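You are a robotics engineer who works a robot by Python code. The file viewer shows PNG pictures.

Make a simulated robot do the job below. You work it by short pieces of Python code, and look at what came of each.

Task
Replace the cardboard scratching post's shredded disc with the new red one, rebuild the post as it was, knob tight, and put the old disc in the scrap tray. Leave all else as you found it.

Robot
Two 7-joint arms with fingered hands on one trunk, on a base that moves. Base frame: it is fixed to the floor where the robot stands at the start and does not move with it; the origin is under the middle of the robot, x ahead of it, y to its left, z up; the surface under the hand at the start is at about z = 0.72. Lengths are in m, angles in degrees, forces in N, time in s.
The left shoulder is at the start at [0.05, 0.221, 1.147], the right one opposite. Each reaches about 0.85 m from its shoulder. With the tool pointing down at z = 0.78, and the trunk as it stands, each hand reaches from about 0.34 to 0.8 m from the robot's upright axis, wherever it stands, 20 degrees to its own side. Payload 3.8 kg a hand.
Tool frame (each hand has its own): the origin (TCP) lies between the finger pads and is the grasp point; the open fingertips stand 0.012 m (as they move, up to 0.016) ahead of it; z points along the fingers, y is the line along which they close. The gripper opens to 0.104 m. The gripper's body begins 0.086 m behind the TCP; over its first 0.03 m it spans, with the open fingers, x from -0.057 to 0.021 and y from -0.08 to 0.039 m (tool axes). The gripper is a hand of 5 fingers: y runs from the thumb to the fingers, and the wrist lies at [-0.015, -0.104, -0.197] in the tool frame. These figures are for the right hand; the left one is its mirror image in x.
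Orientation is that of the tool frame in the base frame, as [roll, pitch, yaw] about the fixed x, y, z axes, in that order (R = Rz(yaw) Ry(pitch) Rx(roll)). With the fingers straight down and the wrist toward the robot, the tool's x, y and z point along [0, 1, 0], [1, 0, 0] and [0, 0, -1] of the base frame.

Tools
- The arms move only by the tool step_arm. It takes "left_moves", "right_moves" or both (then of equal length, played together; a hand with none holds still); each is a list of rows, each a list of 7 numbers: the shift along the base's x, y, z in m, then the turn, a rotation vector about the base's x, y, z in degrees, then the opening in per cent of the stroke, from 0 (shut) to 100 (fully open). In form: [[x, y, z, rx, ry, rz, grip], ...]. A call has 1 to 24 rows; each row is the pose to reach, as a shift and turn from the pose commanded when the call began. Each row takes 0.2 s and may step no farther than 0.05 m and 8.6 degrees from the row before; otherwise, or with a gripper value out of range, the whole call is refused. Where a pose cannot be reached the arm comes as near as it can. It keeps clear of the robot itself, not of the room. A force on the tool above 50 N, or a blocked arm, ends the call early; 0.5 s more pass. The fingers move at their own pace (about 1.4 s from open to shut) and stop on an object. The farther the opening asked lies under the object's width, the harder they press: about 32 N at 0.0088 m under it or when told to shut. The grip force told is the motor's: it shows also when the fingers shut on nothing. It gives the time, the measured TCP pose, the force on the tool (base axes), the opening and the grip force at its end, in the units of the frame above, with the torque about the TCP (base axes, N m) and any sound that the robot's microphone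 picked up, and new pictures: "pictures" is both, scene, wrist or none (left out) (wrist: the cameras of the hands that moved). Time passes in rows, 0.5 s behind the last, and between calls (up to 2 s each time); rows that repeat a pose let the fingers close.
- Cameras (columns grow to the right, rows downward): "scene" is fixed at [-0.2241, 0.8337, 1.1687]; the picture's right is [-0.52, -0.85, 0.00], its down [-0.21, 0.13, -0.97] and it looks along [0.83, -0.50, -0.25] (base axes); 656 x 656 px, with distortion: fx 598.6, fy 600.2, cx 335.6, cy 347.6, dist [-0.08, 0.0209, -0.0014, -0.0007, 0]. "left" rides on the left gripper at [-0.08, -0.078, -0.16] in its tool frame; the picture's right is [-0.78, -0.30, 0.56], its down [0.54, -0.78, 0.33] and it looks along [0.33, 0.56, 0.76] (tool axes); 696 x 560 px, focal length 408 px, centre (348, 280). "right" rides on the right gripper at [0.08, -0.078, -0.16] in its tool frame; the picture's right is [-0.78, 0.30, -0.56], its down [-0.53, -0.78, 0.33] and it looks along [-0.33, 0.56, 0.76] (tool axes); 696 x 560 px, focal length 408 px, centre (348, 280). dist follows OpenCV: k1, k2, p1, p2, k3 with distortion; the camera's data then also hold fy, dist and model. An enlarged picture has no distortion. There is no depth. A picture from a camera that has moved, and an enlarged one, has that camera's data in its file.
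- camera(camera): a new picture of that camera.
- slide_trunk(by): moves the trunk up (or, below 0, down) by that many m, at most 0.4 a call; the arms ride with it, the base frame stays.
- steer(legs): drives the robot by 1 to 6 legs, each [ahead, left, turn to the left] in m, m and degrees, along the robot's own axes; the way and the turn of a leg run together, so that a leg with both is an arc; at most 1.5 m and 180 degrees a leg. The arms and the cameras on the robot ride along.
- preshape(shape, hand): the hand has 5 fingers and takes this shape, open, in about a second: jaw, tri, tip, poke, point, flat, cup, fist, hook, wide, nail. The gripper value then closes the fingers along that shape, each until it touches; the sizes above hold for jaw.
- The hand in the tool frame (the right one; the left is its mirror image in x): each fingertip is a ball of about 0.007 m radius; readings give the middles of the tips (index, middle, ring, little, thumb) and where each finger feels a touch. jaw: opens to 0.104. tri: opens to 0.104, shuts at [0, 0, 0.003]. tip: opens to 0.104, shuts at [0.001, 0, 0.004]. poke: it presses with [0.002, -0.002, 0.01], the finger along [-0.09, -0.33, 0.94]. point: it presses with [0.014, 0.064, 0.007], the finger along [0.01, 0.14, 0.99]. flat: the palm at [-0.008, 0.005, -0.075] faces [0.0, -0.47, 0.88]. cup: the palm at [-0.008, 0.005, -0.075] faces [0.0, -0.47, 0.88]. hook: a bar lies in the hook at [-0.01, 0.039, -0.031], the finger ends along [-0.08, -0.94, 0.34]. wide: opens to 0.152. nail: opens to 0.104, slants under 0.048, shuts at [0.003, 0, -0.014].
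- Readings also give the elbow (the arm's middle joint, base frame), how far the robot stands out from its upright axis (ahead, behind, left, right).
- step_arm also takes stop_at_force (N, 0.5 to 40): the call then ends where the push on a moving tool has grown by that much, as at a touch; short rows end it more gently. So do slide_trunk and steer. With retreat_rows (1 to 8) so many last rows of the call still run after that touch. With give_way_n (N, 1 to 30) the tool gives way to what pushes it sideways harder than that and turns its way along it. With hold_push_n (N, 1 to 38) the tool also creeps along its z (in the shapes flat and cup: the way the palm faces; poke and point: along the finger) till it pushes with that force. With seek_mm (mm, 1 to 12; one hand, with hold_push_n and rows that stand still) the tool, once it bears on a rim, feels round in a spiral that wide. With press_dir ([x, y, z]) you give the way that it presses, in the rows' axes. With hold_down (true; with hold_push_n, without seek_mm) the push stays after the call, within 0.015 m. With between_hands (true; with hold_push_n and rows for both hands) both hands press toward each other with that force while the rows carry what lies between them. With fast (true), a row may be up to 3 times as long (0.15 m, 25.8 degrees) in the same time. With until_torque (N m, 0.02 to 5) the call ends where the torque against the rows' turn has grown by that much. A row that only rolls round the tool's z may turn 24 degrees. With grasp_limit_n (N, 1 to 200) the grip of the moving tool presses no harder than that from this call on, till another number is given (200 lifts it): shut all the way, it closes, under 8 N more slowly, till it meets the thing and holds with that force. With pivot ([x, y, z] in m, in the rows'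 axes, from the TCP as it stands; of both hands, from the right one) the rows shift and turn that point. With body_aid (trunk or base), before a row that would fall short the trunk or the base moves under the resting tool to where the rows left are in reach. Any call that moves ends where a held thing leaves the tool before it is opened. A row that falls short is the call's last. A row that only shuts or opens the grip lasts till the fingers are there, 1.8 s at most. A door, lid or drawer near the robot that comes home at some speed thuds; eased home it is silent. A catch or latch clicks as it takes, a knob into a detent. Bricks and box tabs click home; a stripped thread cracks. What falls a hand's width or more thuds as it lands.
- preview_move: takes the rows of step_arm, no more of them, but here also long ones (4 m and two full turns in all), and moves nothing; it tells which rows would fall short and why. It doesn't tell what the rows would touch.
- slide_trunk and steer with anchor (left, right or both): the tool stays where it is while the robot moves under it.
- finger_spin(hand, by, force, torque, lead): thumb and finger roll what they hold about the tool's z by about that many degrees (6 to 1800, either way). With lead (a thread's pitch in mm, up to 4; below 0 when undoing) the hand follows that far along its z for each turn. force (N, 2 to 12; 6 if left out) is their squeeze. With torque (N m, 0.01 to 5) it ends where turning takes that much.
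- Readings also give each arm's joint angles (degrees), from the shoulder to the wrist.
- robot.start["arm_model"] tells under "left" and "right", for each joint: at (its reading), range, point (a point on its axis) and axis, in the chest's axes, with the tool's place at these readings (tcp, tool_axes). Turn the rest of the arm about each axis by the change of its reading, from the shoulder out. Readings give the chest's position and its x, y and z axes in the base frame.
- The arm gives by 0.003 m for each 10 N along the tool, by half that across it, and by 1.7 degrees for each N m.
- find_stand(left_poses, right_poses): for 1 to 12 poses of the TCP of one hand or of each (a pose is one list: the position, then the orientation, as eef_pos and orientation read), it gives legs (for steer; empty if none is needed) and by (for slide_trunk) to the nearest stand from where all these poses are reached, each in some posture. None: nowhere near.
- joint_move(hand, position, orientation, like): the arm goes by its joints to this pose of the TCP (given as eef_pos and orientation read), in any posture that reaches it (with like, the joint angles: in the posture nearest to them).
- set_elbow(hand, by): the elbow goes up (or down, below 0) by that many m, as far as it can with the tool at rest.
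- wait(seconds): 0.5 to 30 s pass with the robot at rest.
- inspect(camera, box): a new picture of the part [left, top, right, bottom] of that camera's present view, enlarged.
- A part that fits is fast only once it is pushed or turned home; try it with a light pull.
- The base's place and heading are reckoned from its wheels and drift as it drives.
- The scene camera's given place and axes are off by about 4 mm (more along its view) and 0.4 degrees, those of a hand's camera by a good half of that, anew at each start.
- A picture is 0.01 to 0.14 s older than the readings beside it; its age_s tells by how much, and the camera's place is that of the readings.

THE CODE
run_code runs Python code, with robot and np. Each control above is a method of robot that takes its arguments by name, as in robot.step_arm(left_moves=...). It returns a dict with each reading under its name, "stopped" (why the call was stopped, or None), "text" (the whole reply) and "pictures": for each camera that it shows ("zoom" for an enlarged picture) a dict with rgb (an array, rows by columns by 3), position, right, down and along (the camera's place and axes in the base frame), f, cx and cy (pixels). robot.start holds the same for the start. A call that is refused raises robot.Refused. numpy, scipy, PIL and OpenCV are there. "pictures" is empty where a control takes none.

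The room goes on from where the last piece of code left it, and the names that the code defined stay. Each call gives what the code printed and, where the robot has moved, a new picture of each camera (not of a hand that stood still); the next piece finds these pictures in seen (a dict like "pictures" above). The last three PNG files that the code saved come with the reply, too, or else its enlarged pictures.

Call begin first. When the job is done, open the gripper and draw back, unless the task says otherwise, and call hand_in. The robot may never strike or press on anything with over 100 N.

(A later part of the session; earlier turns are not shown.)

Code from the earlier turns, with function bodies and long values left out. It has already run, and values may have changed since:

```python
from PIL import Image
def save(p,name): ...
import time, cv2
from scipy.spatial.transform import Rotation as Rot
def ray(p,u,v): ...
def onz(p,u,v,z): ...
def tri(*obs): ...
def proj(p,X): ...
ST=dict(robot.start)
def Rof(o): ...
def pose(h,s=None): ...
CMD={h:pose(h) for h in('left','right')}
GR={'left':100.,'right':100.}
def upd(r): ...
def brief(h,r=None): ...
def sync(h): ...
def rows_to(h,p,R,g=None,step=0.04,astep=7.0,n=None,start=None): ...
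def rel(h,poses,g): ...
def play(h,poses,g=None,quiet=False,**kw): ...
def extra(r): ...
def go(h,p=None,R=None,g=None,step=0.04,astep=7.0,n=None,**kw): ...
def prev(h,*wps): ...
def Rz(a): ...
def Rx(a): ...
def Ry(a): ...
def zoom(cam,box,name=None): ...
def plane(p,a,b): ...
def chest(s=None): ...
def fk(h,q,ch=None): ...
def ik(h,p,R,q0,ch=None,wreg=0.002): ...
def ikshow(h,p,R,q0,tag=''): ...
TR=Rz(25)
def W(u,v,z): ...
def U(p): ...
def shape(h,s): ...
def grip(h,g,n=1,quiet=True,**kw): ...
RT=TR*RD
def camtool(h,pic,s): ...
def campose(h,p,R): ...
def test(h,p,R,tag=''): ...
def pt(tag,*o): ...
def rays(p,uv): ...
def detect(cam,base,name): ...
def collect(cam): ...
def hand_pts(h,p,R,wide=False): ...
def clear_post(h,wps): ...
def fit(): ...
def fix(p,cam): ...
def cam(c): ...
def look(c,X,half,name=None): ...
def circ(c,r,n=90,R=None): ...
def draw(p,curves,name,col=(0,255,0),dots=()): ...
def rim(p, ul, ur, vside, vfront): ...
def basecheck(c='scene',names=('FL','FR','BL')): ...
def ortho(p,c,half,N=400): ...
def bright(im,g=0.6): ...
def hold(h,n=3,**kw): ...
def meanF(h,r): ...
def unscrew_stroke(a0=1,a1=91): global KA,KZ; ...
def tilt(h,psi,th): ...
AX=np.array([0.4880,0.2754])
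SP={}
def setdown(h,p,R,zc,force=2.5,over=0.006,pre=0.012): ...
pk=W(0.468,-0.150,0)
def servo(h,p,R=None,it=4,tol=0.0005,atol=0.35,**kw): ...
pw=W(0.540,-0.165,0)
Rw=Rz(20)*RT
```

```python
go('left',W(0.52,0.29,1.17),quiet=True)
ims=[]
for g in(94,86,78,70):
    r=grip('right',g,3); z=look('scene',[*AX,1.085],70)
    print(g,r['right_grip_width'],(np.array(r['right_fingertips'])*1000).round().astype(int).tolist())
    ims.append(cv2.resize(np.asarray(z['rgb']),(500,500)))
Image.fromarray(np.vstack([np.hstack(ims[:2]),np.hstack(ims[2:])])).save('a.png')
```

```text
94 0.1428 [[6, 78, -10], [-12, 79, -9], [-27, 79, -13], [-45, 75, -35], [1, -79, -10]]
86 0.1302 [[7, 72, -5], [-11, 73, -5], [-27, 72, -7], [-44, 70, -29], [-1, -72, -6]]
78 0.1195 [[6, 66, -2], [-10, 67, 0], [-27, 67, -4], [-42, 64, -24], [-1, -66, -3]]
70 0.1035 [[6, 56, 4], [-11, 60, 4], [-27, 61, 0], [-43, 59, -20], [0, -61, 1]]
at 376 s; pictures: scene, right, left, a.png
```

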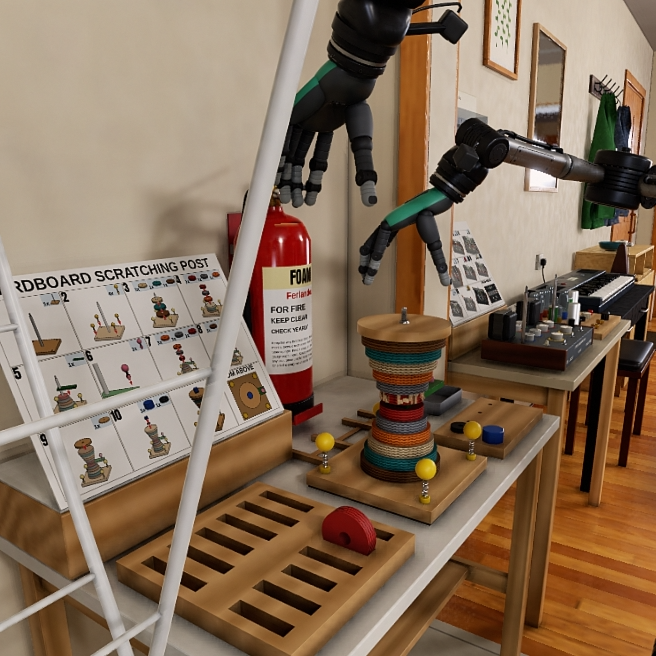

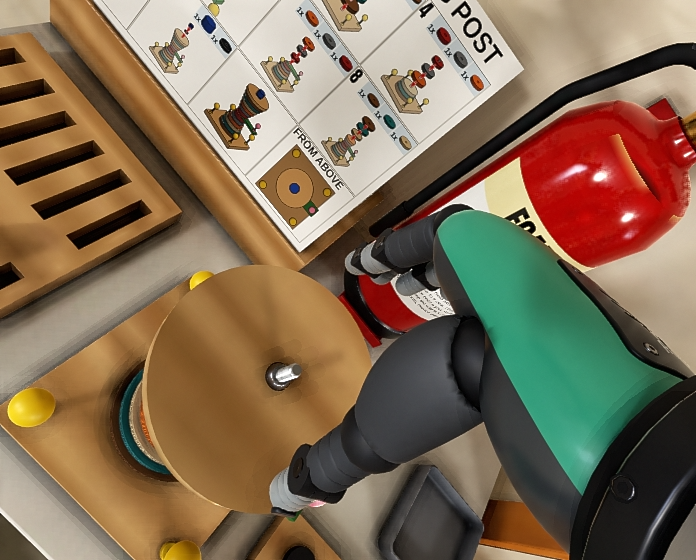

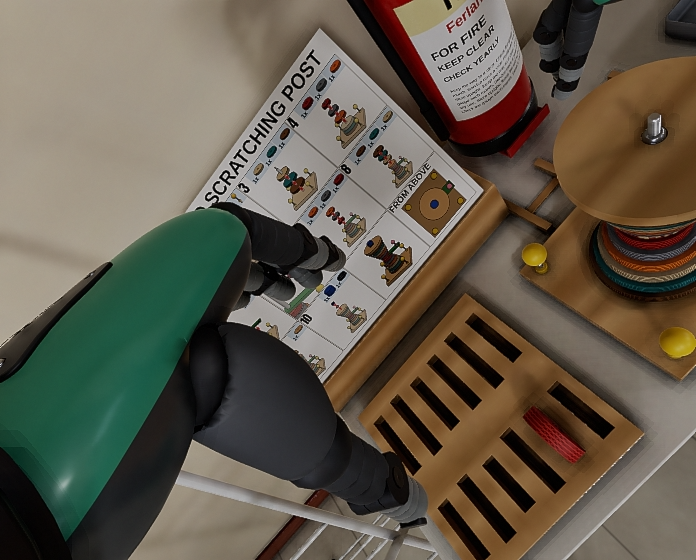

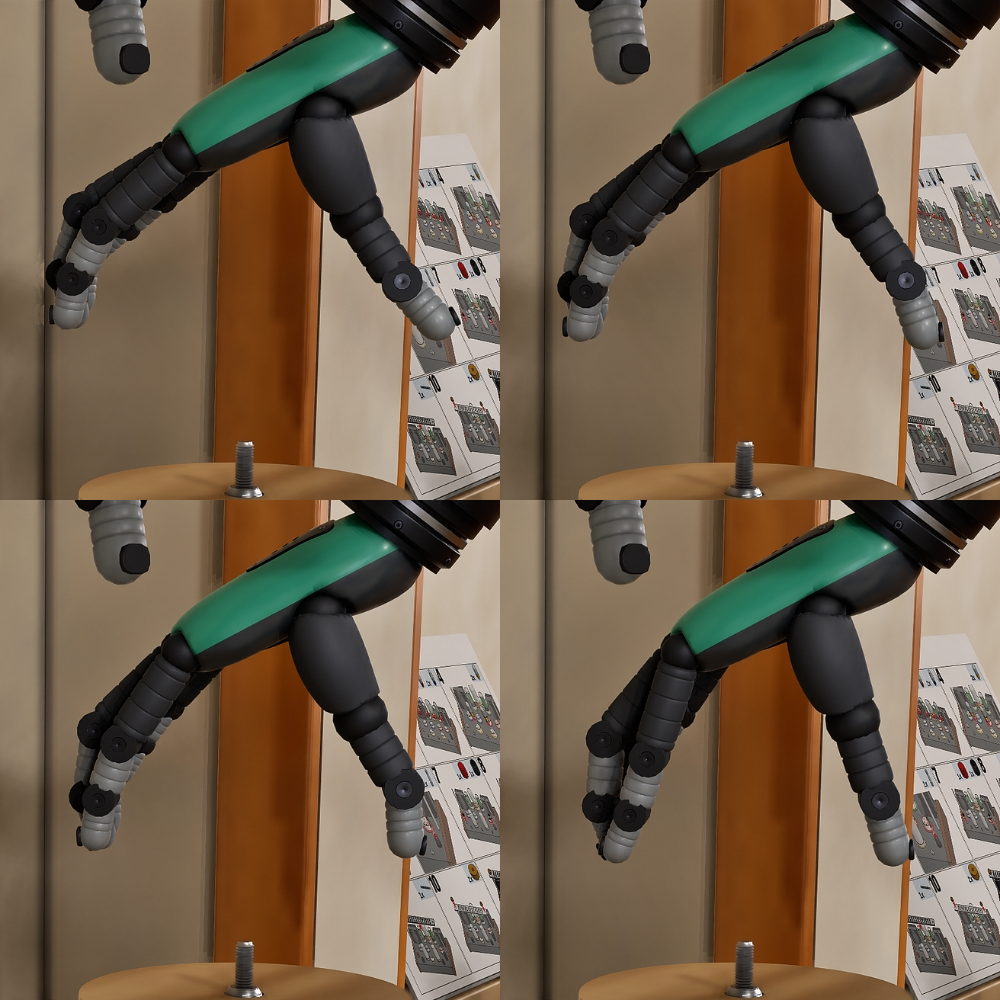

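```python
def pitch(R,b): return R*Rot.from_euler('x',b,degrees=True)
grip('right',100,3)
Rp=pitch(Rz(20)*RT,2.3)
go('right',[*AX,0.995],Rp,quiet=True,step=0.02)
r=go('right',[*AX,0.9712],step=0.003,stop_at_force=3)
print(servo('right',[*AX,0.9712],Rp))
look('scene',[*AX,0.985],70,'a.png')
r=grip('right',88,4,quiet=False,grasp_limit_n=14)
print(r['right_fingertips'])
look('scene',[*AX,0.985],70,'b.png');
```

```text
right joints allow a turn about the tool's z of: [100.0, -100.0]
right t 380.5 pos [0.4887, 0.2752, 0.9713] ori [-177.8, 0.4, 135.2] F [0.9, 0.2, -1.1] T [0.04, 0.02, -0.04] w 0.1521 gf 0.1 elb [0.4236, -0.1285, 1.1686] stop None
[-0.2  0.  -0.1]
left_mean force: [-0.08, 0.08, -0.04]
right_mean force: [0.06, 0.27, 1.24]
right_touch: [[0.006, 0.07, -0.0147], [-0.0099, 0.0703, -0.0071], [-0.0239, 0.0662, -0.0096], -, [0.0004, -0.0738, -0.0074]]
right joints allow a turn about the tool's z of: [100.0, -100.0]
right t 383.8 pos [0.4883, 0.2756, 0.9727] ori [-177.5, -0.2, 135.1] F [0.6, 0.4, 2.9] T [-0.05, 0.08, -0.01] w 0.1412 gf 5.0 elb [0.4271, -0.1342, 1.1682] stop None
[[0.0058, 0.0758, -0.009], [-0.0108, 0.0765, -0.0068], [-0.0271, 0.0723, -0.0066], [-0.0427, 0.0674, -0.0276], [0.0001, -0.0788, -0.0101]]
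at 384 s; pictures: scene, right, a.png, b.png
```

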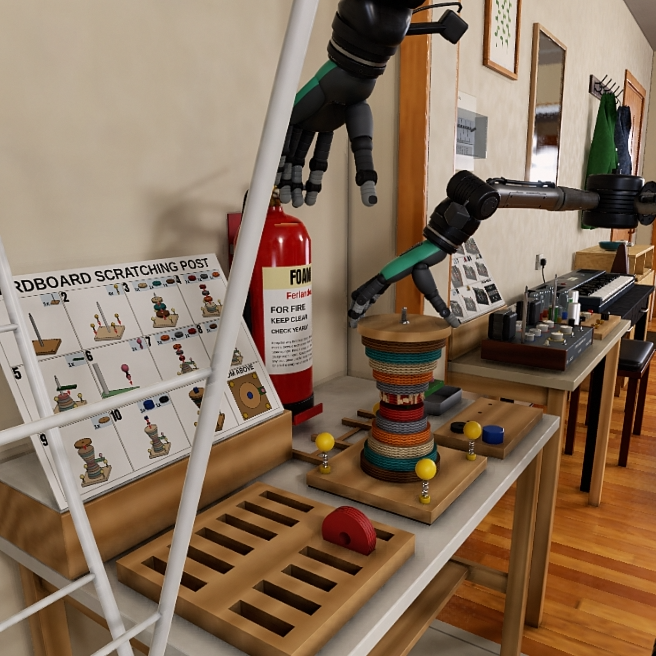

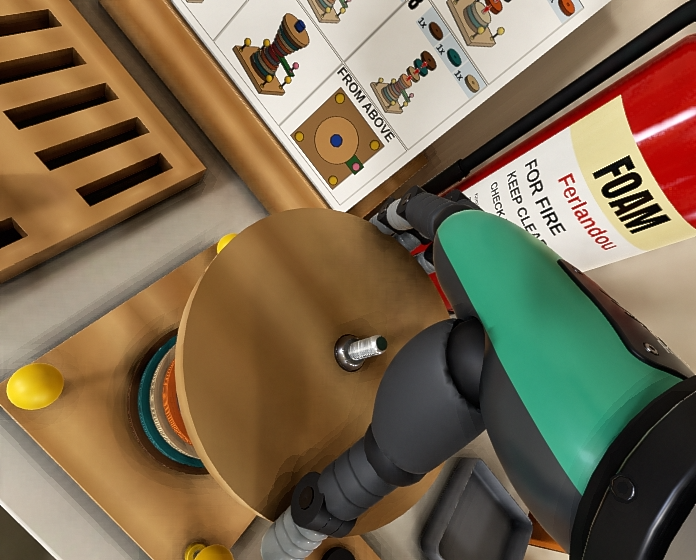

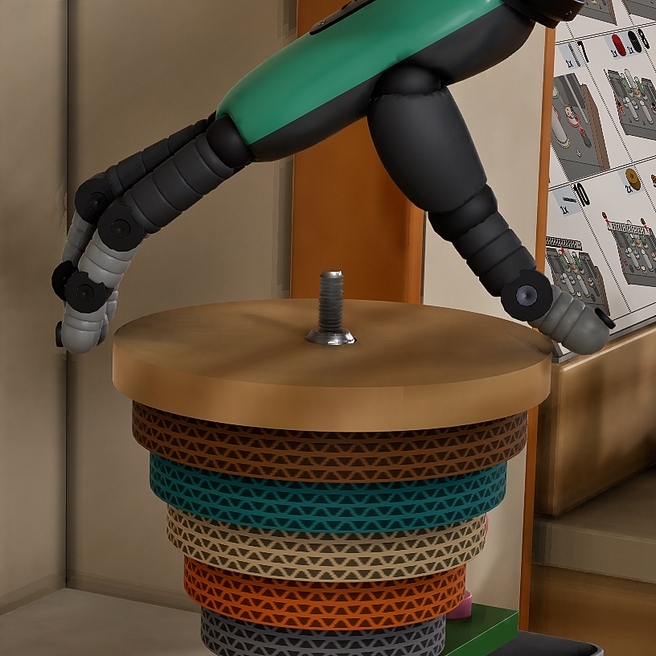

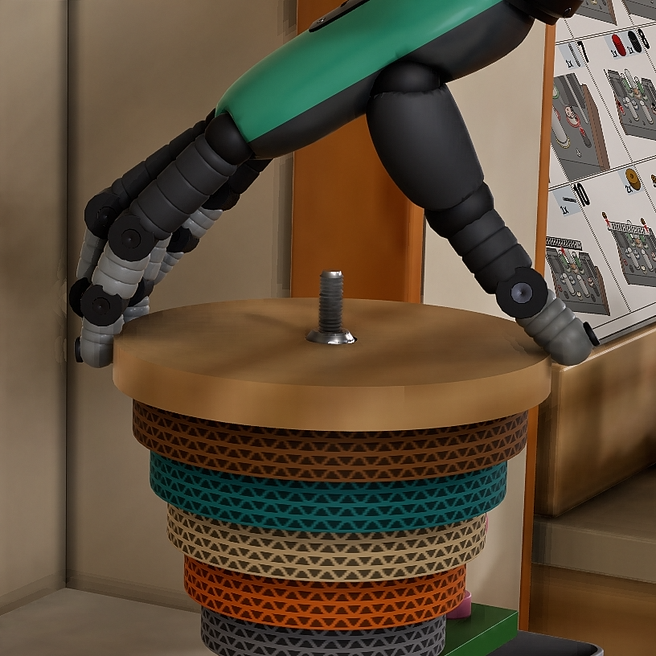

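```python
r=grip('right',80,4,quiet=False,grasp_limit_n=14)
print(r['right_fingertips'])
r=go('right',CMD['right'][0]+[0,0,0.007],step=0.002)
r=hold('right'); print(meanF('right',r),r['right_finger_force'],r['right_grip_width'],r['right_fingertips'])
za=look('scene',[*AX,0.985],60,'a.png')
r=upd(robot.wait(seconds=10)); brief('right'); print(extra(r),r['right_fingertips'])
zb=look('scene',[*AX,0.985],60,'b.png');
```

```text
left_mean force: [0.09, 0.08, -0.27]
right_mean force: [0.97, 0.23, 2.41]
right_touch: [[0.0057, 0.0686, -0.0138], [-0.0096, 0.0691, -0.0072], -, -, [0.0003, -0.0732, -0.0082]]
right joints allow a turn about the tool's z of: [100.0, -100.0]
right t 384.8 pos [0.4884, 0.2758, 0.9726] ori [-177.5, -0.2, 135.1] F [1.3, 0.8, 1.9] T [-0.03, 0.06, -0.01] w 0.1416 gf 4.8 elb [0.4271, -0.1342, 1.1682] stop None
[[0.0058, 0.0758, -0.009], [-0.0108, 0.0765, -0.0068], [-0.0271, 0.0723, -0.0066], [-0.0427, 0.0674, -0.0276], [0.0003, -0.0792, -0.0117]]
right_touch: [[0.0053, 0.0691, -0.0097], [-0.0104, 0.0689, -0.0062], [-0.0255, 0.0655, -0.0072], -, [0.0004, -0.0735, -0.0017]]
right joints allow a turn about the tool's z of: [100.0, -100.0]
right t 386.1 pos [0.4883, 0.2773, 0.9779] ori [-177.1, -0.2, 135.0] F [4.4, 3.0, 1.1] T [-0.18, 0.23, -0.03] w 0.138 gf 9.1 elb [0.4256, -0.1296, 1.1738] stop None
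[5.38 4.4  4.39] 13.8 0.1278 [[0.0063, 0.0708, -0.0052], [-0.0118, 0.0716, -0.0039], [-0.0284, 0.0695, -0.0052], [-0.0424, 0.0622, -0.0231], [0.0005, -0.0653, -0.0029]]
right t 397.1 pos [0.4901, 0.2783, 0.9833] ori [-176.9, -0.3, 135.2] F [6.6, 6.6, 7.9] T [-0.45, 0.39, 0.03] w 0.1257 gf 13.4 elb [0.4239, -0.1276, 1.1745] stop None
['left_mean force: [0.02, -0.04, 0.01]', 'right_mean force: [7.07, 6.49, 7.25]', 'right_touch: [[0.0063, 0.0659, -0.0067], [-0.01, 0.0662, -0.0035], [-0.0255, 0.0644, -0.0052], -, [-0.0023, -0.0668, 0.0044]]'] [[0.0063, 0.0708, -0.0052], [-0.0118, 0.0716, -0.0039], [-0.0284, 0.0695, -0.0052], [-0.0424, 0.0622, -0.0231], [-0.0011, -0.0641, -0.002]]
at 397 s; pictures: scene, right, a.png, b.png
```

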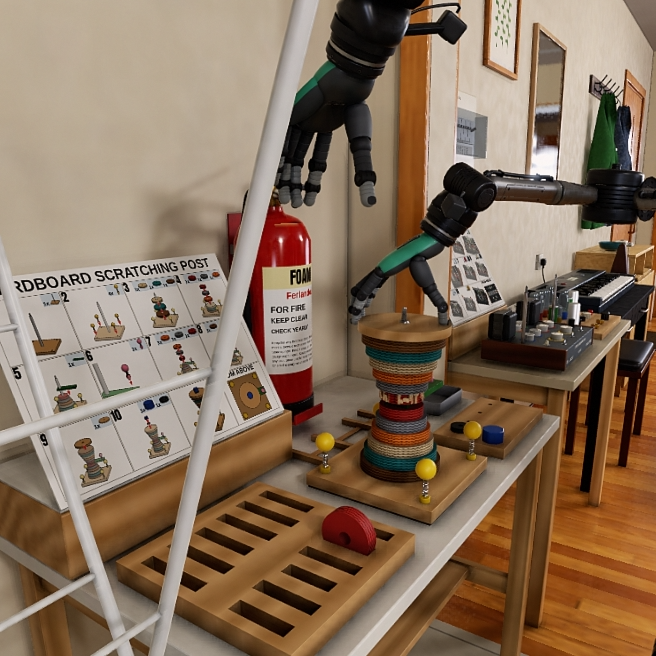

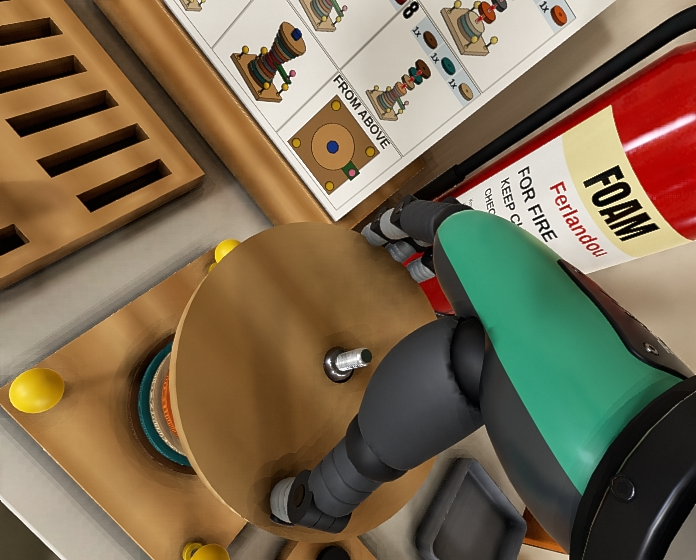

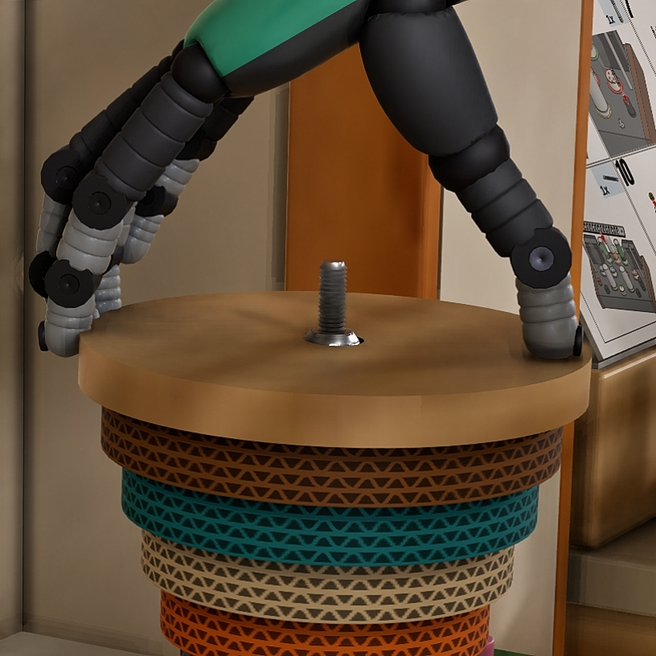

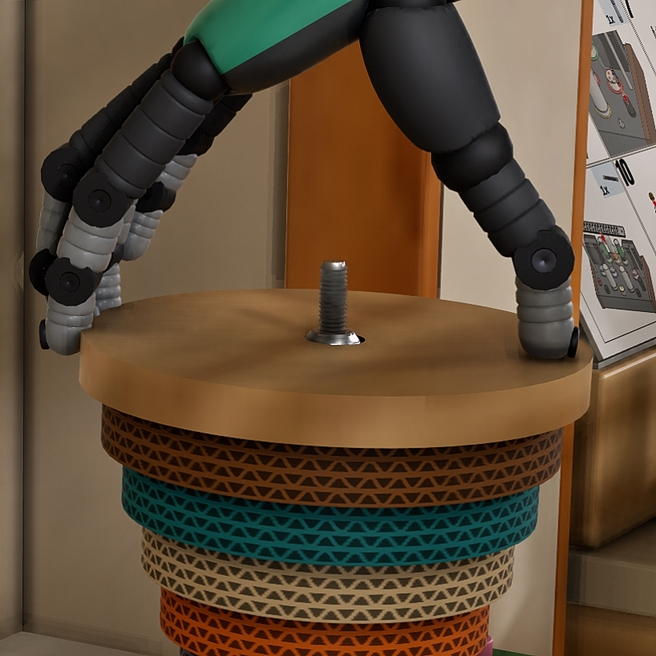

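```python
r=grip('right',100,3,quiet=False)
r=go('right',[*AX,1.04],Rz(20)*RT,step=0.02)
basecheck(); 
look('scene',[*AX,0.985],60,'a.png'); zoom('scene',[300,400,500,540],'b.png');
```

```text
left_mean force: [-0.17, 0.24, 0.06]
right_mean force: [1.96, 2.31, 1.02]
right joints allow a turn about the tool's z of: [100.0, -100.0]
right t 398.9 pos [0.49, 0.2779, 0.982] ori [-176.9, -0.3, 135.2] F [0.1, -0.5, 0.1] T [0.04, -0.01, 0.0] w 0.1521 gf 0.1 elb [0.4239, -0.1276, 1.1745] stop None
right joints allow a turn about the tool's z of: [100.0, -100.0]
right t 400.1 pos [0.49, 0.2738, 1.0395] ori [-180.0, 0.2, 135.0] F [-0.6, 0.3, -0.1] T [-0.01, 0.02, 0.01] w 0.1521 gf 0.1 elb [0.4237, -0.1372, 1.1956] stop None
base shift mm (u,v): {'FL': [0.7, -0.1], 'FR': [-0.1, -0.6], 'BL': [-0.3, -0.0]}
at 400 s; pictures: scene, right, a.png, b.png
```

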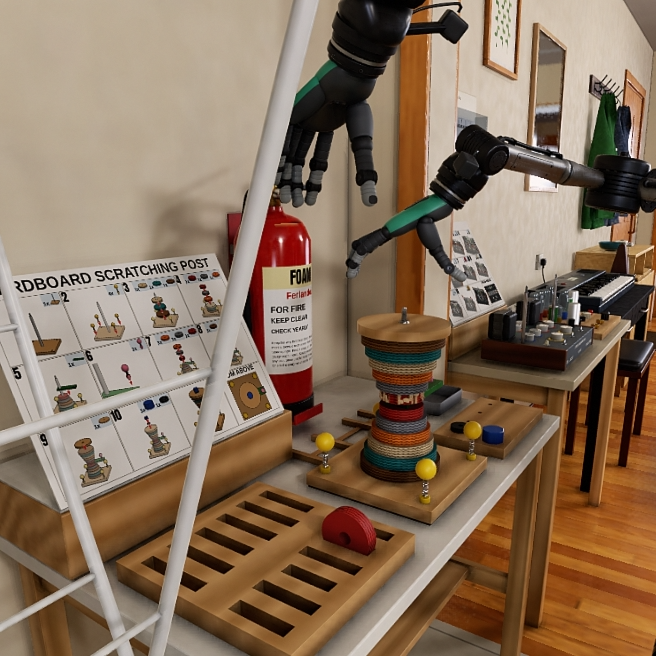

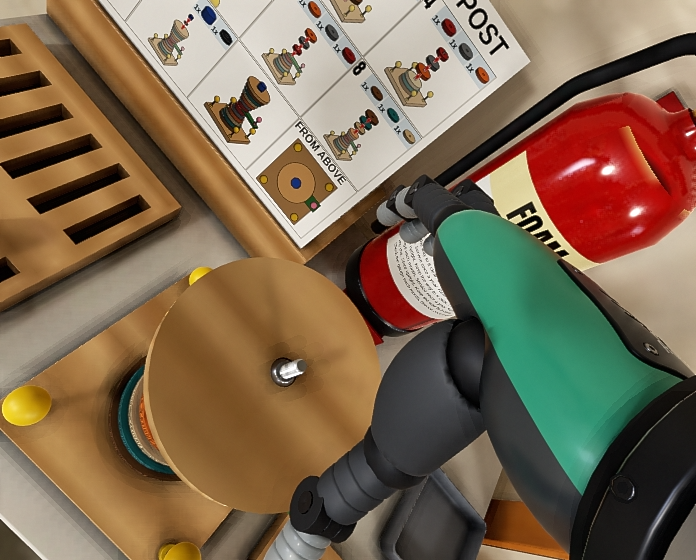

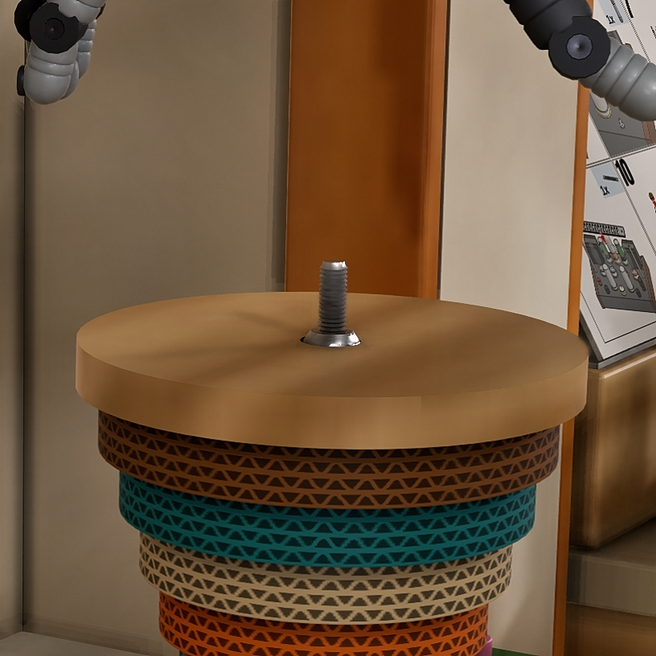

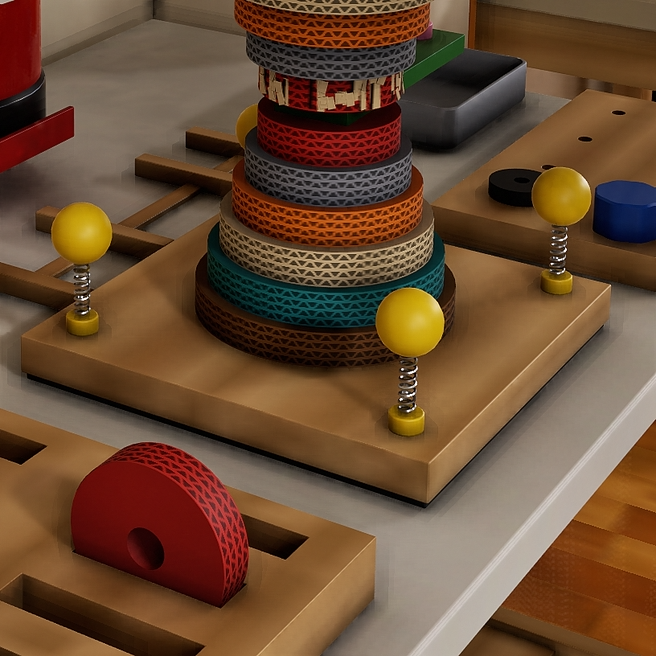

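```python
QL=ST['left_joint angles']; QR=ST['right_joint angles']; print(QL,QR,ST['chest position'])
def clamp_pose(h,c,psi,d,th=30):
    # c: plate centre at tip height; d: distance of the tips' middle from the centre
    R=tilt(h,psi,th); s=-1 if h=='right' else 1
    mid=np.array(c)+Rz(psi).apply(TR.apply([0,s*d,0]))
    return mid-R.apply([0,0,0.0035]),R
PILE=W(0.505,-0.29,0)
for psi in(0,-15,-30,15):
  for tag,c in(('post',[*AX,0.976]),('post hi',[*AX,1.04]),('pile hi',[*PILE[:2],1.04]),('pile',[*PILE[:2],0.747])):
    for h in('left','right'):
        p,R=clamp_pose(h,c,psi,0.067); ikshow(h,p,R,[30,40,30,100,-30,-60,-50] if h=='left' else QR,'%d %s %s'%(psi,tag,h))
```

```text
[-8.8, 124.2, 31.4, 98.8, 120.7, -58.5, 5.6] [104.4, 21.9, -85.6, 91.2, 68.0, -73.1, 52.3] [0.0059, 0.003, 1.1641]
0 post left [ 48.  42. -32. 109.  54. -72.  52.] err 0.0000 0.0 elb [0.03 0.46 1.  ] wr [0.32 0.39 1.14]
0 post right [ 75.  43. -67. 107.  55. -60.  73.] err 0.0000 0.0 elb [ 0.41 -0.25  1.08] wr [0.47 0.07 1.14]
0 post hi left [ 62.  46. -38. 109.  62. -75.  56.] err 0.0001 0.0 elb [0.04 0.48 1.05] wr [0.32 0.39 1.21]
0 post hi right [ 87.  43. -70. 106.  64. -63.  74.] err 0.0000 0.0 elb [ 0.42 -0.25  1.13] wr [0.47 0.07 1.21]
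0 pile hi left [ 98.   4. -83.  88.  53. -68. 100.] err 0.0000 0.0 elb [0.22 0.34 1.17] wr [0.41 0.07 1.21]
0 pile hi right [ 22.  85.  -4. 102. 105. -59.  20.] err 0.0000 0.0 elb [ 0.29 -0.43  1.14] wr [ 0.56 -0.26  1.21]
0 pile left [ 53.  -1. -78.  70.  12. -49.  92.] err 0.0000 0.0 elb [0.16 0.28 0.96] wr [0.41 0.07 0.91]
0 pile right [ 22.  68. -37.  85. 107. -30.  -8.] err 0.0001 0.0 elb [ 0.3  -0.4   1.04] wr [ 0.56 -0.26  0.91]
-15 post left [ 59.  44. -42.  96.  74. -65.  31.] err 0.0000 0.0 elb [0.04 0.47 1.04] wr [0.35 0.43 1.14]
-15 post right [ 77.  42. -71. 115.  42. -71.  97.] err 0.0000 0.0 elb [ 0.41 -0.25  1.09] wr [0.42 0.08 1.14]
-15 post hi left [ 72.  46. -48.  96.  81. -68.  35.] err 0.0000 0.0 elb [0.05 0.48 1.08] wr [0.35 0.43 1.21]
-15 post hi right [ 92.  43. -76. 114.  54. -72.  99.] err 0.0000 0.0 elb [ 0.42 -0.24  1.15] wr [0.42 0.08 1.21]
-15 pile hi left [ 96.   5. -80.  81.  64. -58.  75.] err 0.0000 0.0 elb [0.22 0.34 1.16] wr [0.45 0.11 1.21]
-15 pile hi right [ 70.  98. -57. 115.  96. -48.  44.] err 0.0000 0.0 elb [ 0.25 -0.45  1.18] wr [ 0.51 -0.25  1.21]
-15 pile left [ 59.  -2. -79.  61.  35. -36.  66.] err 0.0000 0.0 elb [0.18 0.28 0.98] wr [0.45 0.11 0.91]
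-15 pile right [ 23.  78. -49.  98.  70. -14.  46.] err 0.0000 0.0 elb [ 0.29 -0.42  1.09] wr [ 0.51 -0.25  0.91]
-30 post left [ 66.  37. -44.  80.  86. -71.   8.] err 0.0000 0.0 elb [0.08 0.46 1.05] wr [0.4  0.46 1.14]
-30 post right [ 84.  37. -79. 118.  37. -85. 119.] err 0.0000 0.0 elb [ 0.42 -0.22  1.11] wr [0.37 0.1  1.14]
-30 post hi left [ 77.  39. -50.  80.  92. -72.  12.] err 0.0000 0.0 elb [0.09 0.47 1.09] wr [0.4  0.46 1.21]
-30 post hi right [101.  38. -85. 118.  51. -84. 121.] err 0.0000 0.0 elb [ 0.43 -0.22  1.18] wr [0.37 0.1  1.21]
-30 pile hi left [ 95.   1. -77.  67.  81. -54.  45.] err 0.0000 0.0 elb [0.22 0.32 1.15] wr [0.49 0.14 1.21]
-30 pile hi right [ 68. 103. -55. 127.  78. -49.  74.] err 0.0000 0.0 elb [ 0.23 -0.46  1.19] wr [ 0.46 -0.22  1.21]
-30 pile left [ 65.  -9. -79.  41.  74. -31.  20.] err 0.0000 0.0 elb [0.2  0.25 1.01] wr [0.49 0.14 0.91]
-30 pile right [  2.  78. -31. 109.  18. -25. 105.] err 0.0001 0.0 elb [ 0.27 -0.43  1.08] wr [ 0.46 -0.22  0.91]
15 post left [ 45.  42. -33. 119.  39. -79.  73.] err 0.0001 0.0 elb [0.02 0.45 0.99] wr [0.29 0.35 1.14]
15 post right [ 75.  39. -63.  95.  72. -57.  45.] err 0.0000 0.0 elb [ 0.41 -0.23  1.08] wr [0.52 0.07 1.14]
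15 post hi left [ 58.  44. -36. 119.  48. -84.  76.] err 0.0000 0.0 elb [0.04 0.47 1.04] wr [0.29 0.35 1.21]
15 post hi right [ 84.  39. -65.  94.  78. -61.  47.] err 0.0000 0.0 elb [ 0.42 -0.23  1.12] wr [0.52 0.07 1.21]
15 pile hi left [103.  -1. -87.  90.  51. -80. 120.] err 0.0000 0.0 elb [0.23 0.31 1.19] wr [0.38 0.02 1.21]
15 pile hi right [ 58.  74. -34.  88. 110. -72.   1.] err 0.0000 0.0 elb [ 0.33 -0.39  1.12] wr [ 0.62 -0.25  1.21]
15 pile left [ 48.  -6. -77.  72.  -2. -63. 108.] err 0.0000 0.0 elb [0.15 0.25 0.95] wr [0.38 0.02 0.91]
15 pile right [ 29.  55. -29.  69. 105. -53. -27.] err 0.0000 0.0 elb [ 0.31 -0.35  1.  ] wr [ 0.62 -0.25  0.91]
at 400 s; pictures: none, as the robot has not moved
```

```python
def play2(PL,PR,gl=None,gr=None,quiet=False,**kw):
    gl=GR['left'] if gl is None else gl; gr=GR['right'] if gr is None else gr; GR['left'],GR['right']=gl,gr
    for i in range(0,len(PL),24):
        a,b=PL[i:i+24],PR[i:i+24]
        r=upd(robot.step_arm(left_moves=rel('left',a,gl),right_moves=rel('right',b,gr),**kw))
        CMD['left'],CMD['right']=a[-1],b[-1]
        bad=False
        for h in('left','right'):
            pm,Rm=pose(h); err=np.linalg.norm(pm-CMD[h][0]); ae=np.degrees((Rm*CMD[h][1].inv()).magnitude())
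            if r['stopped'] or err>0.012 or ae>4: bad=True; print('NOTE',h,'err %.4f %.1f'%(err,ae))
        if bad:
            sync('left');sync('right'); print('\n'.join(extra(r))); break
        if not quiet: print('\n'.join(l for l in extra(r) if 'joints allow' not in l))
    if not quiet: brief('left',r); brief('right',r)
    return r
def go2(pl,Rl,pr,Rr,step=0.04,n=None,**kw):
    Rl=CMD['left'][1] if Rl is None else Rl; Rr=CMD['right'][1] if Rr is None else Rr
    if n is None: n=max(len(rows_to('left',pl,Rl,step=step)),len(rows_to('right',pr,Rr,step=step)))
    return play2(rows_to('left',pl,Rl,n=n),rows_to('right',pr,Rr,n=n),**kw)
def tipsW(h):
    p,R=pose(h); return p+R.apply(ST[h+'_fingertips'])
shape('right','tip'); shape('left','tip')
grip('right',63,2); grip('left',63,2)
p,R=clamp_pose('right',[*AX,1.04],0,0.085); go('right',p,R)
p,R=clamp_pose('left',[*AX,1.08],0,0.13); go('left',p,R); print(ST['left_joint angles'],U(ST['left_elbow']))
pl,Rl=clamp_pose('left',[*AX,1.02],0,0.080); pr,Rr=clamp_pose('right',[*AX,1.02],0,0.080)
r=go2(pl,Rl,pr,Rr)
print(ST['left_joint angles'],ST['right_joint angles'],U(ST['left_elbow']))
for h in('left','right'): print(h,U(tipsW(h)[[0,4]]-[*AX,0]),ST[h+'_fingertips'])
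```

```text
right joints allow a turn about the tool's z of: [140.0, -150.0]
right t 406.6 pos [0.5248, 0.1971, 1.0437] ori [179.8, -29.9, 114.9] F [-0.6, 0.6, -0.1] T [0.0, 0.0, -0.01] w 0.0663 gf 0.1 elb [0.4173, -0.2659, 1.1523] stop None
left joints allow a turn about the tool's z of: [70.0, -100.0]
left t 408.3 pos [0.4315, 0.3937, 1.0815] ori [-179.9, 29.9, 114.7] F [0.3, -0.7, -0.1] T [-0.02, 0.0, -0.02] w 0.0673 gf 0.0 elb [-0.0301, 0.4662, 1.3161] stop None
[-22.6, 129.6, 29.3, 106.1, 123.8, -28.9, 40.5] [0.1697 0.4352 1.3161]

left t 409.6 pos [0.4549, 0.3498, 1.0231] ori [-180.0, 29.9, 114.7] F [-0.1, 0.5, -0.5] T [-0.01, -0.01, 0.0] w 0.0673 gf 0.1 elb [0.0169, 0.4519, 1.3241] stop None
right t 409.6 pos [0.5232, 0.2016, 1.0226] ori [179.9, -29.9, 114.8] F [-0.5, -1.0, -0.4] T [0.01, 0.0, 0.01] w 0.0663 gf 0.0 elb [0.4166, -0.2657, 1.1458] stop None
[-29.5, 138.9, 27.6, 109.0, 111.2, -16.2, 57.8] [92.8, 47.2, -80.2, 107.6, 65.9, -56.2, 76.1] [0.2063 0.4024 1.3241]
left [[ 0.0405  0.0788  1.0202]
 [-0.0388  0.0804  1.0205]] [[-0.0007, 0.0391, 0.0037], [0.0089, -0.004, -0.047], [0.0252, -0.0072, -0.055], [0.0372, -0.008, -0.0619], [0.0002, -0.0402, 0.0029]]
right [[ 0.0415 -0.0795  1.0198]
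 [-0.0405 -0.0806  1.02  ]] [[0.0007, 0.0408, 0.0037], [-0.0096, -0.0044, -0.0465], [-0.0249, -0.0067, -0.055], [-0.0364, -0.0081, -0.0624], [-0.0004, -0.0412, 0.0027]]
at 410 s; pictures: scene, right, left
```

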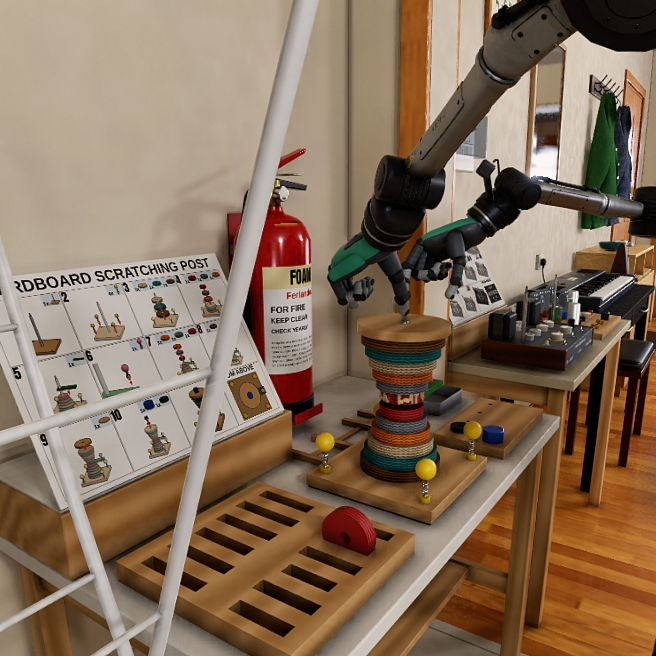

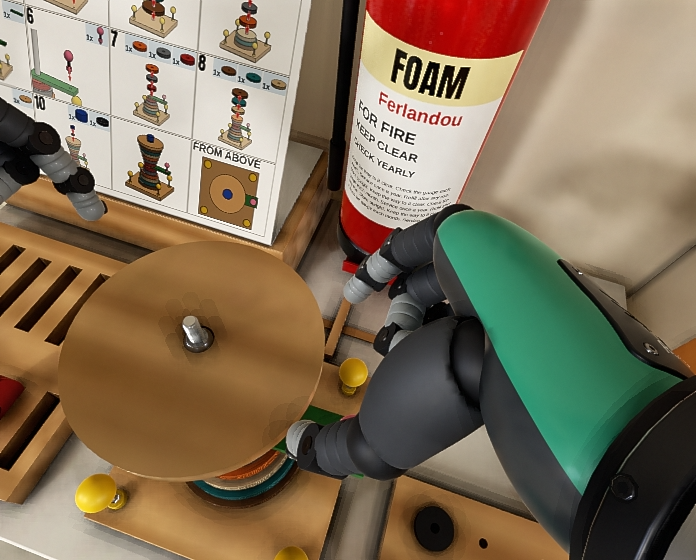

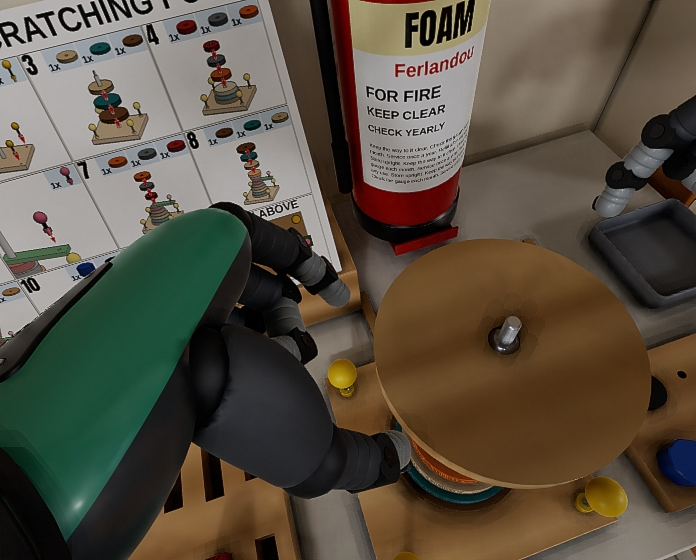

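```python
p,R=clamp_pose('left',[*AX,1.06],0,0.11); go('left',p,R,quiet=True)
for i in range(3):
    r=upd(robot.set_elbow(hand='left',by=-0.09)); print(extra(r),r['left_joint angles'],U(r['left_elbow']),r['left_eef_pos'])
    if r['left_elbow'][2]<1.08: break
go('left',pl,Rl)
print(ST['left_joint angles'])
```

```text
[] [-54.7, 117.7, 68.2, 107.0, 94.1, -43.9, 56.2] [0.1948 0.4693 1.2208] [0.4417, 0.377, 1.0641]
['left hand out of reach, approached as far as the arm can: row 1'] [-66.9, 116.3, 82.5, 107.0, 89.5, -48.9, 56.4] [0.1977 0.4685 1.2001] [0.4417, 0.3768, 1.0639]
['left hand out of reach, approached as far as the arm can: row 1'] [-66.8, 116.3, 82.5, 107.0, 89.6, -48.9, 56.4] [0.1957 0.4683 1.1987] [0.4419, 0.3768, 1.0641]
left joints allow a turn about the tool's z of: [20.0, -80.0]
left t 414.8 pos [0.4556, 0.3496, 1.0228] ori [180.0, 30.0, 114.7] F [0.0, 0.6, 0.0] T [0.0, -0.04, -0.02] w 0.0673 gf 0.0 elb [0.0011, 0.5051, 1.2091] stop None
[-62.4, 120.5, 70.5, 108.9, 83.9, -40.6, 64.9]
at 415 s; pictures: scene
```

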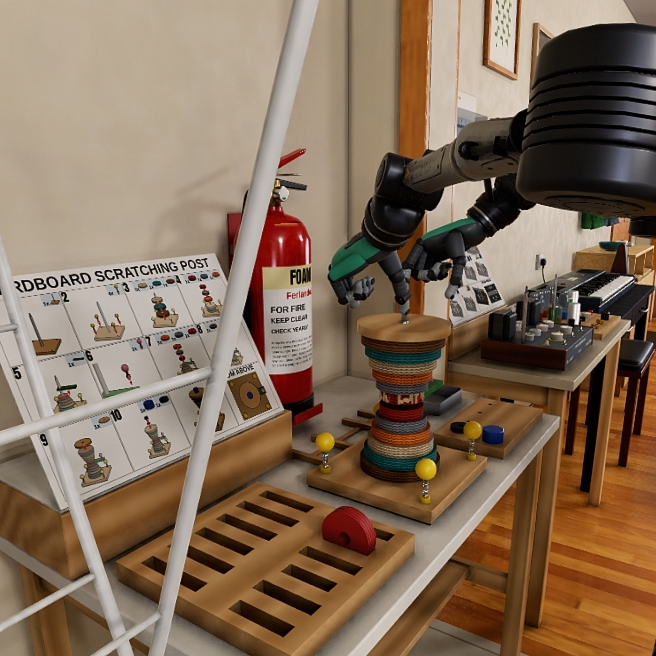

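```python
p=W(0.52,0.19,1.10); R=tilt('left',0,30)
go('left',p,R,quiet=True)
q0=np.array(ST['left_joint angles']); q1=ikshow('left',p,R,[62,46,-38,109,62,-75,56]); print(q0)
for s in np.linspace(0,1,7):
    pp,RR,pts=fk('left',q0+(q1-q0)*s); Q=U(hand_pts('left',pp,RR))
    print(round(s,2),U(pp),'elb',U(pts[3]),'wr',U(pts[5]),'hand vmax %.2f zmin %.2f umax %.2f'%(Q[:,1].max(),Q[:,2].min(),Q[:,0].max()))
```

```text
[ 83.  70. -56. 113.  87. -65.  53.] err 0.0000 0.0 elb [-0.05  0.51  1.14] wr [0.25 0.45 1.26]
[-45.3 108.4  66.3 113.6  98.4 -50.5  52.9]
0.0 [0.5196 0.1876 1.1006] elb [0.1494 0.4892 1.219 ] wr [0.4148 0.2994 1.2636] hand vmax 0.30 zmin 1.06 umax 0.59
0.17 [0.5193 0.2638 1.1081] elb [0.1084 0.502  1.216 ] wr [0.3965 0.3529 1.2726] hand vmax 0.39 zmin 1.07 umax 0.60
0.33 [0.5122 0.3114 1.1062] elb [0.0818 0.5102 1.1931] wr [0.3804 0.3931 1.2675] hand vmax 0.44 zmin 1.07 umax 0.59
0.5 [0.5091 0.321  1.097 ] elb [0.0775 0.5129 1.1617] wr [0.3762 0.4092 1.2539] hand vmax 0.46 zmin 1.05 umax 0.59
0.67 [0.5132 0.2946 1.0901] elb [0.0964 0.5096 1.1355] wr [0.3862 0.3965 1.2435] hand vmax 0.43 zmin 1.04 umax 0.59
0.83 [0.519  0.2445 1.0917] elb [0.1316 0.5006 1.1269] wr [0.4032 0.3576 1.2463] hand vmax 0.38 zmin 1.05 umax 0.60
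1.0 [0.52 0.19 1.1 ] elb [0.1714 0.4867 1.1429] wr [0.4156 0.3017 1.2634] hand vmax 0.30 zmin 1.06 umax 0.59
at 416 s; pictures: scene, left
```

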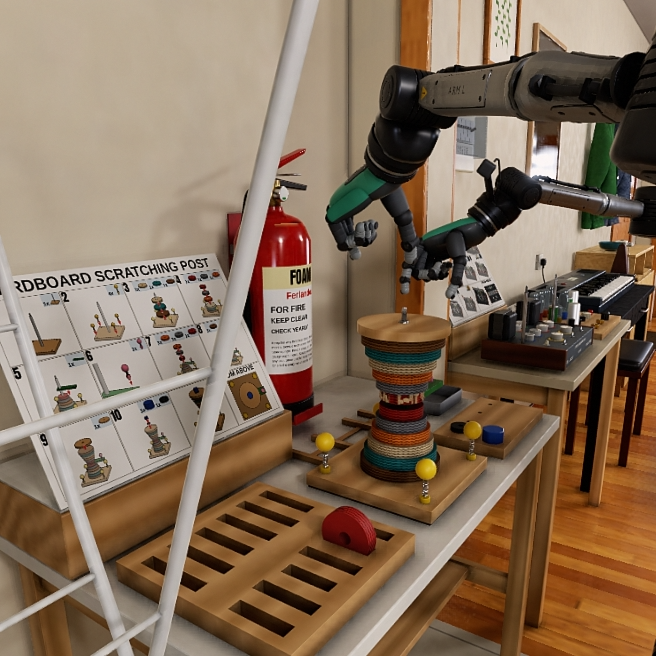

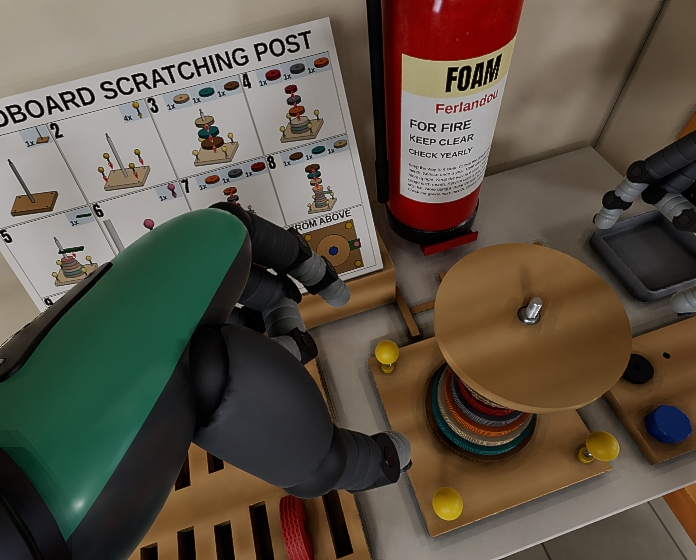

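```python
def jmove(h,p,R,like):
    r=upd(robot.joint_move(hand=h,position=[float(x) for x in p],orientation=[float(x) for x in R.as_euler('xyz',degrees=True)],like=[float(x) for x in like]))
    CMD[h]=(np.array(p,float),R); brief(h); print(extra(r),r[h+'_joint angles'],U(r[h+'_elbow']))
    if np.linalg.norm(pose(h)[0]-p)>0.005: sync(h)
    return r
jmove('left',p,R,[70,52,-45,113,72,-72,55])
go('left',pl,Rl); print(ST['left_joint angles'])
PZ=0.9765
pl,Rl=clamp_pose('left',[*AX,PZ],0,0.074); pr,Rr=clamp_pose('right',[*AX,PZ],0,0.074)
go2(pl+[0,0,0.015],Rl,pr+[0,0,0.015],Rr,quiet=True)
r=go2(pl,Rl,pr,Rr,step=0.004,stop_at_force=3)
print(servo('left',pl,Rl),servo('right',pr,Rr))
for h in('left','right'): print(h,U(tipsW(h)[[0,4]]-[*AX,0]))
look('scene',[*AX,0.985],70,'a.png');
```

```text
left t 420.1 pos [0.3904, 0.3924, 1.1006] ori [-179.8, 30.1, 114.9] F [-0.5, 0.3, 0.1] T [-0.02, -0.01, 0.01] w 0.0678 gf 0.1 elb [-0.0655, 0.5127, 1.1758] stop None
[] [-47.1, 107.4, 77.5, 113.1, 100.1, -57.9, 53.0] [0.1573 0.4923 1.1758]
left joints allow a turn about the tool's z of: [80.0, -90.0]
left t 421.2 pos [0.4531, 0.3499, 1.0239] ori [-179.8, 30.1, 114.9] F [-0.1, -0.2, -0.5] T [0.0, 0.01, 0.0] w 0.0678 gf 0.0 elb [-0.0029, 0.5076, 1.1976] stop None
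[-49.5, 120.2, 65.1, 111.1, 90.0, -42.4, 64.8]

left t 423.6 pos [0.456, 0.3447, 0.9787] ori [-179.9, 30.1, 114.8] F [0.6, -0.4, 0.1] T [-0.02, -0.02, 0.01] w 0.0678 gf 0.0 elb [0.0077, 0.5016, 1.2] stop None
right t 423.6 pos [0.5197, 0.2063, 0.9778] ori [179.9, -29.9, 114.8] F [-0.2, -0.1, 0.3] T [-0.01, 0.01, -0.03] w 0.0663 gf 0.1 elb [0.428, -0.2627, 1.1285] stop None
[ 0.2133 -0.2528 -0.0311] [-1.4133  0.0528 -0.2311]
left [[ 0.0385  0.0719  0.9763]
 [-0.0401  0.0741  0.977 ]]
right [[ 0.0396 -0.0728  0.9765]
 [-0.0425 -0.074   0.9767]]
at 427 s; pictures: scene, right, left, a.png
```

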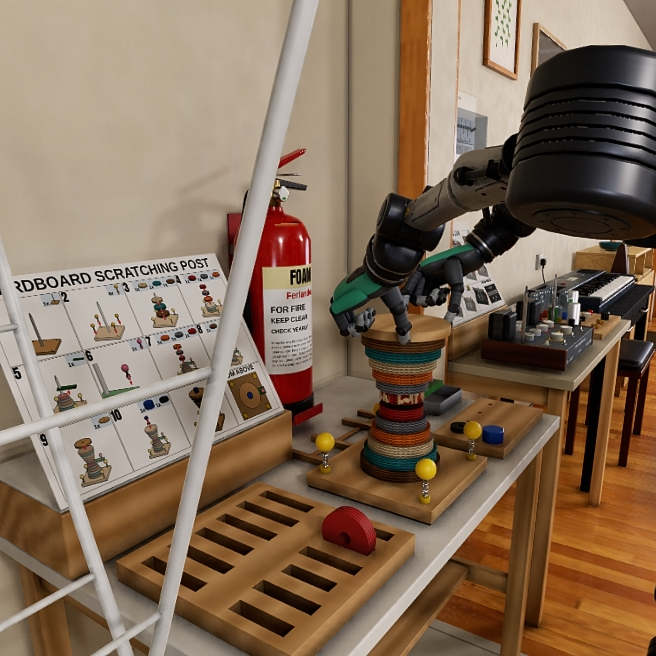

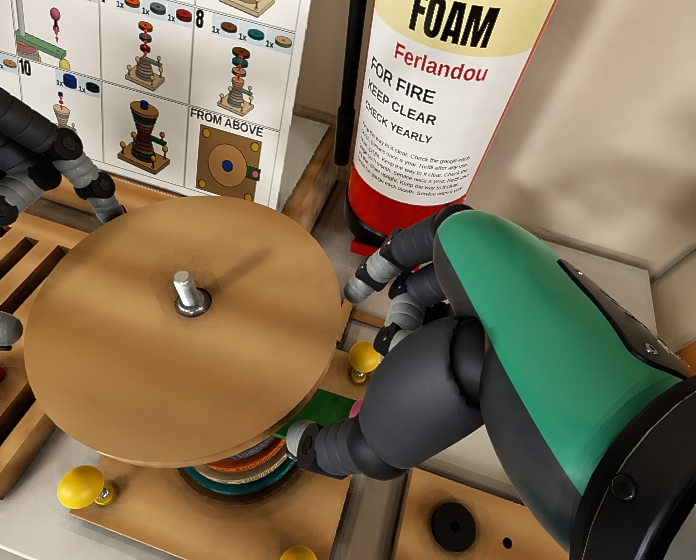

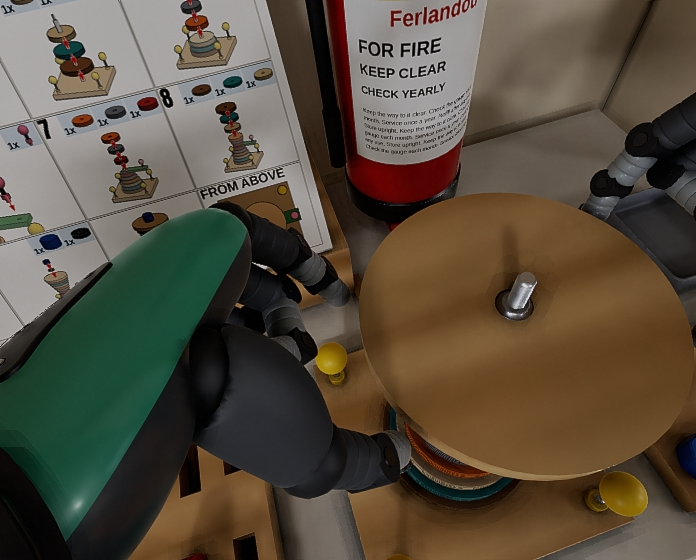

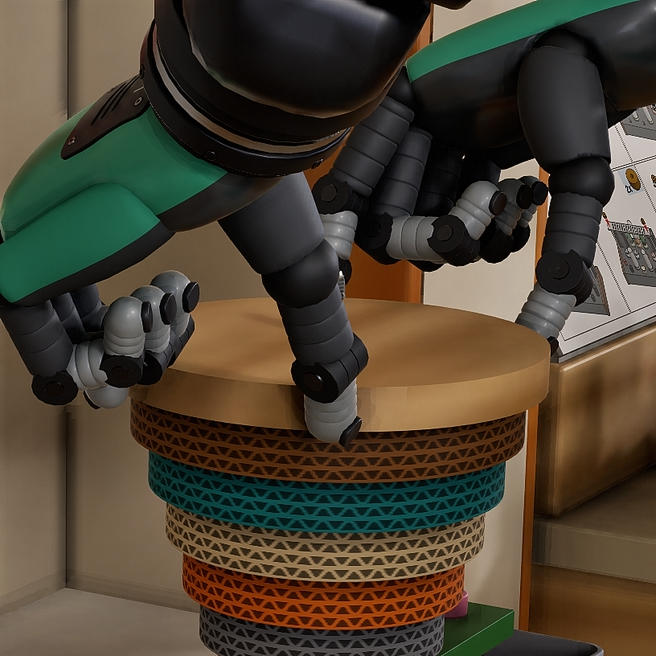

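```python
def prev2(*cs,psi=0,d=0.067):
    out={}
    for h in('left','right'):
        st=CMD[h]; P=[]
        for c,n in cs:
            p,R=clamp_pose(h,c,psi,d); P+=rows_to(h,p,R,start=st,n=n); st=P[-1]
        out[h+'_moves']=rel(h,P,GR[h])
    print(robot.preview_move(**out)['text'])
prev2(([*AX,1.04],2),([*PILE[:2],1.04],9),([*PILE[:2],0.747],8))
```

```text
left hand would fall short: row 7, 8, 9, 10, 11, 12, 13, 14, 15, 16, 17, 18, 19 (row 7: joint 1, 2 at its end (1 is at the shoulder); short by 0.01 m and 0.0 degrees; another posture of the arm reaches the last pose; with body_aid the robot looks for a place from which the rows are in reach)
left fingertips at the last pose, as now bent (base frame): [[0.588, 0.027, 0.747], [0.534, 0.04, 0.786], [0.524, 0.055, 0.785], [0.517, 0.067, 0.785], [0.515, -0.006, 0.747]]
right fingertips at the last pose, as now bent (base frame): [[0.645, -0.093, 0.746], [0.619, -0.142, 0.786], [0.624, -0.16, 0.785], [0.629, -0.173, 0.785], [0.571, -0.128, 0.747]]
at 427 s; pictures: scene
```

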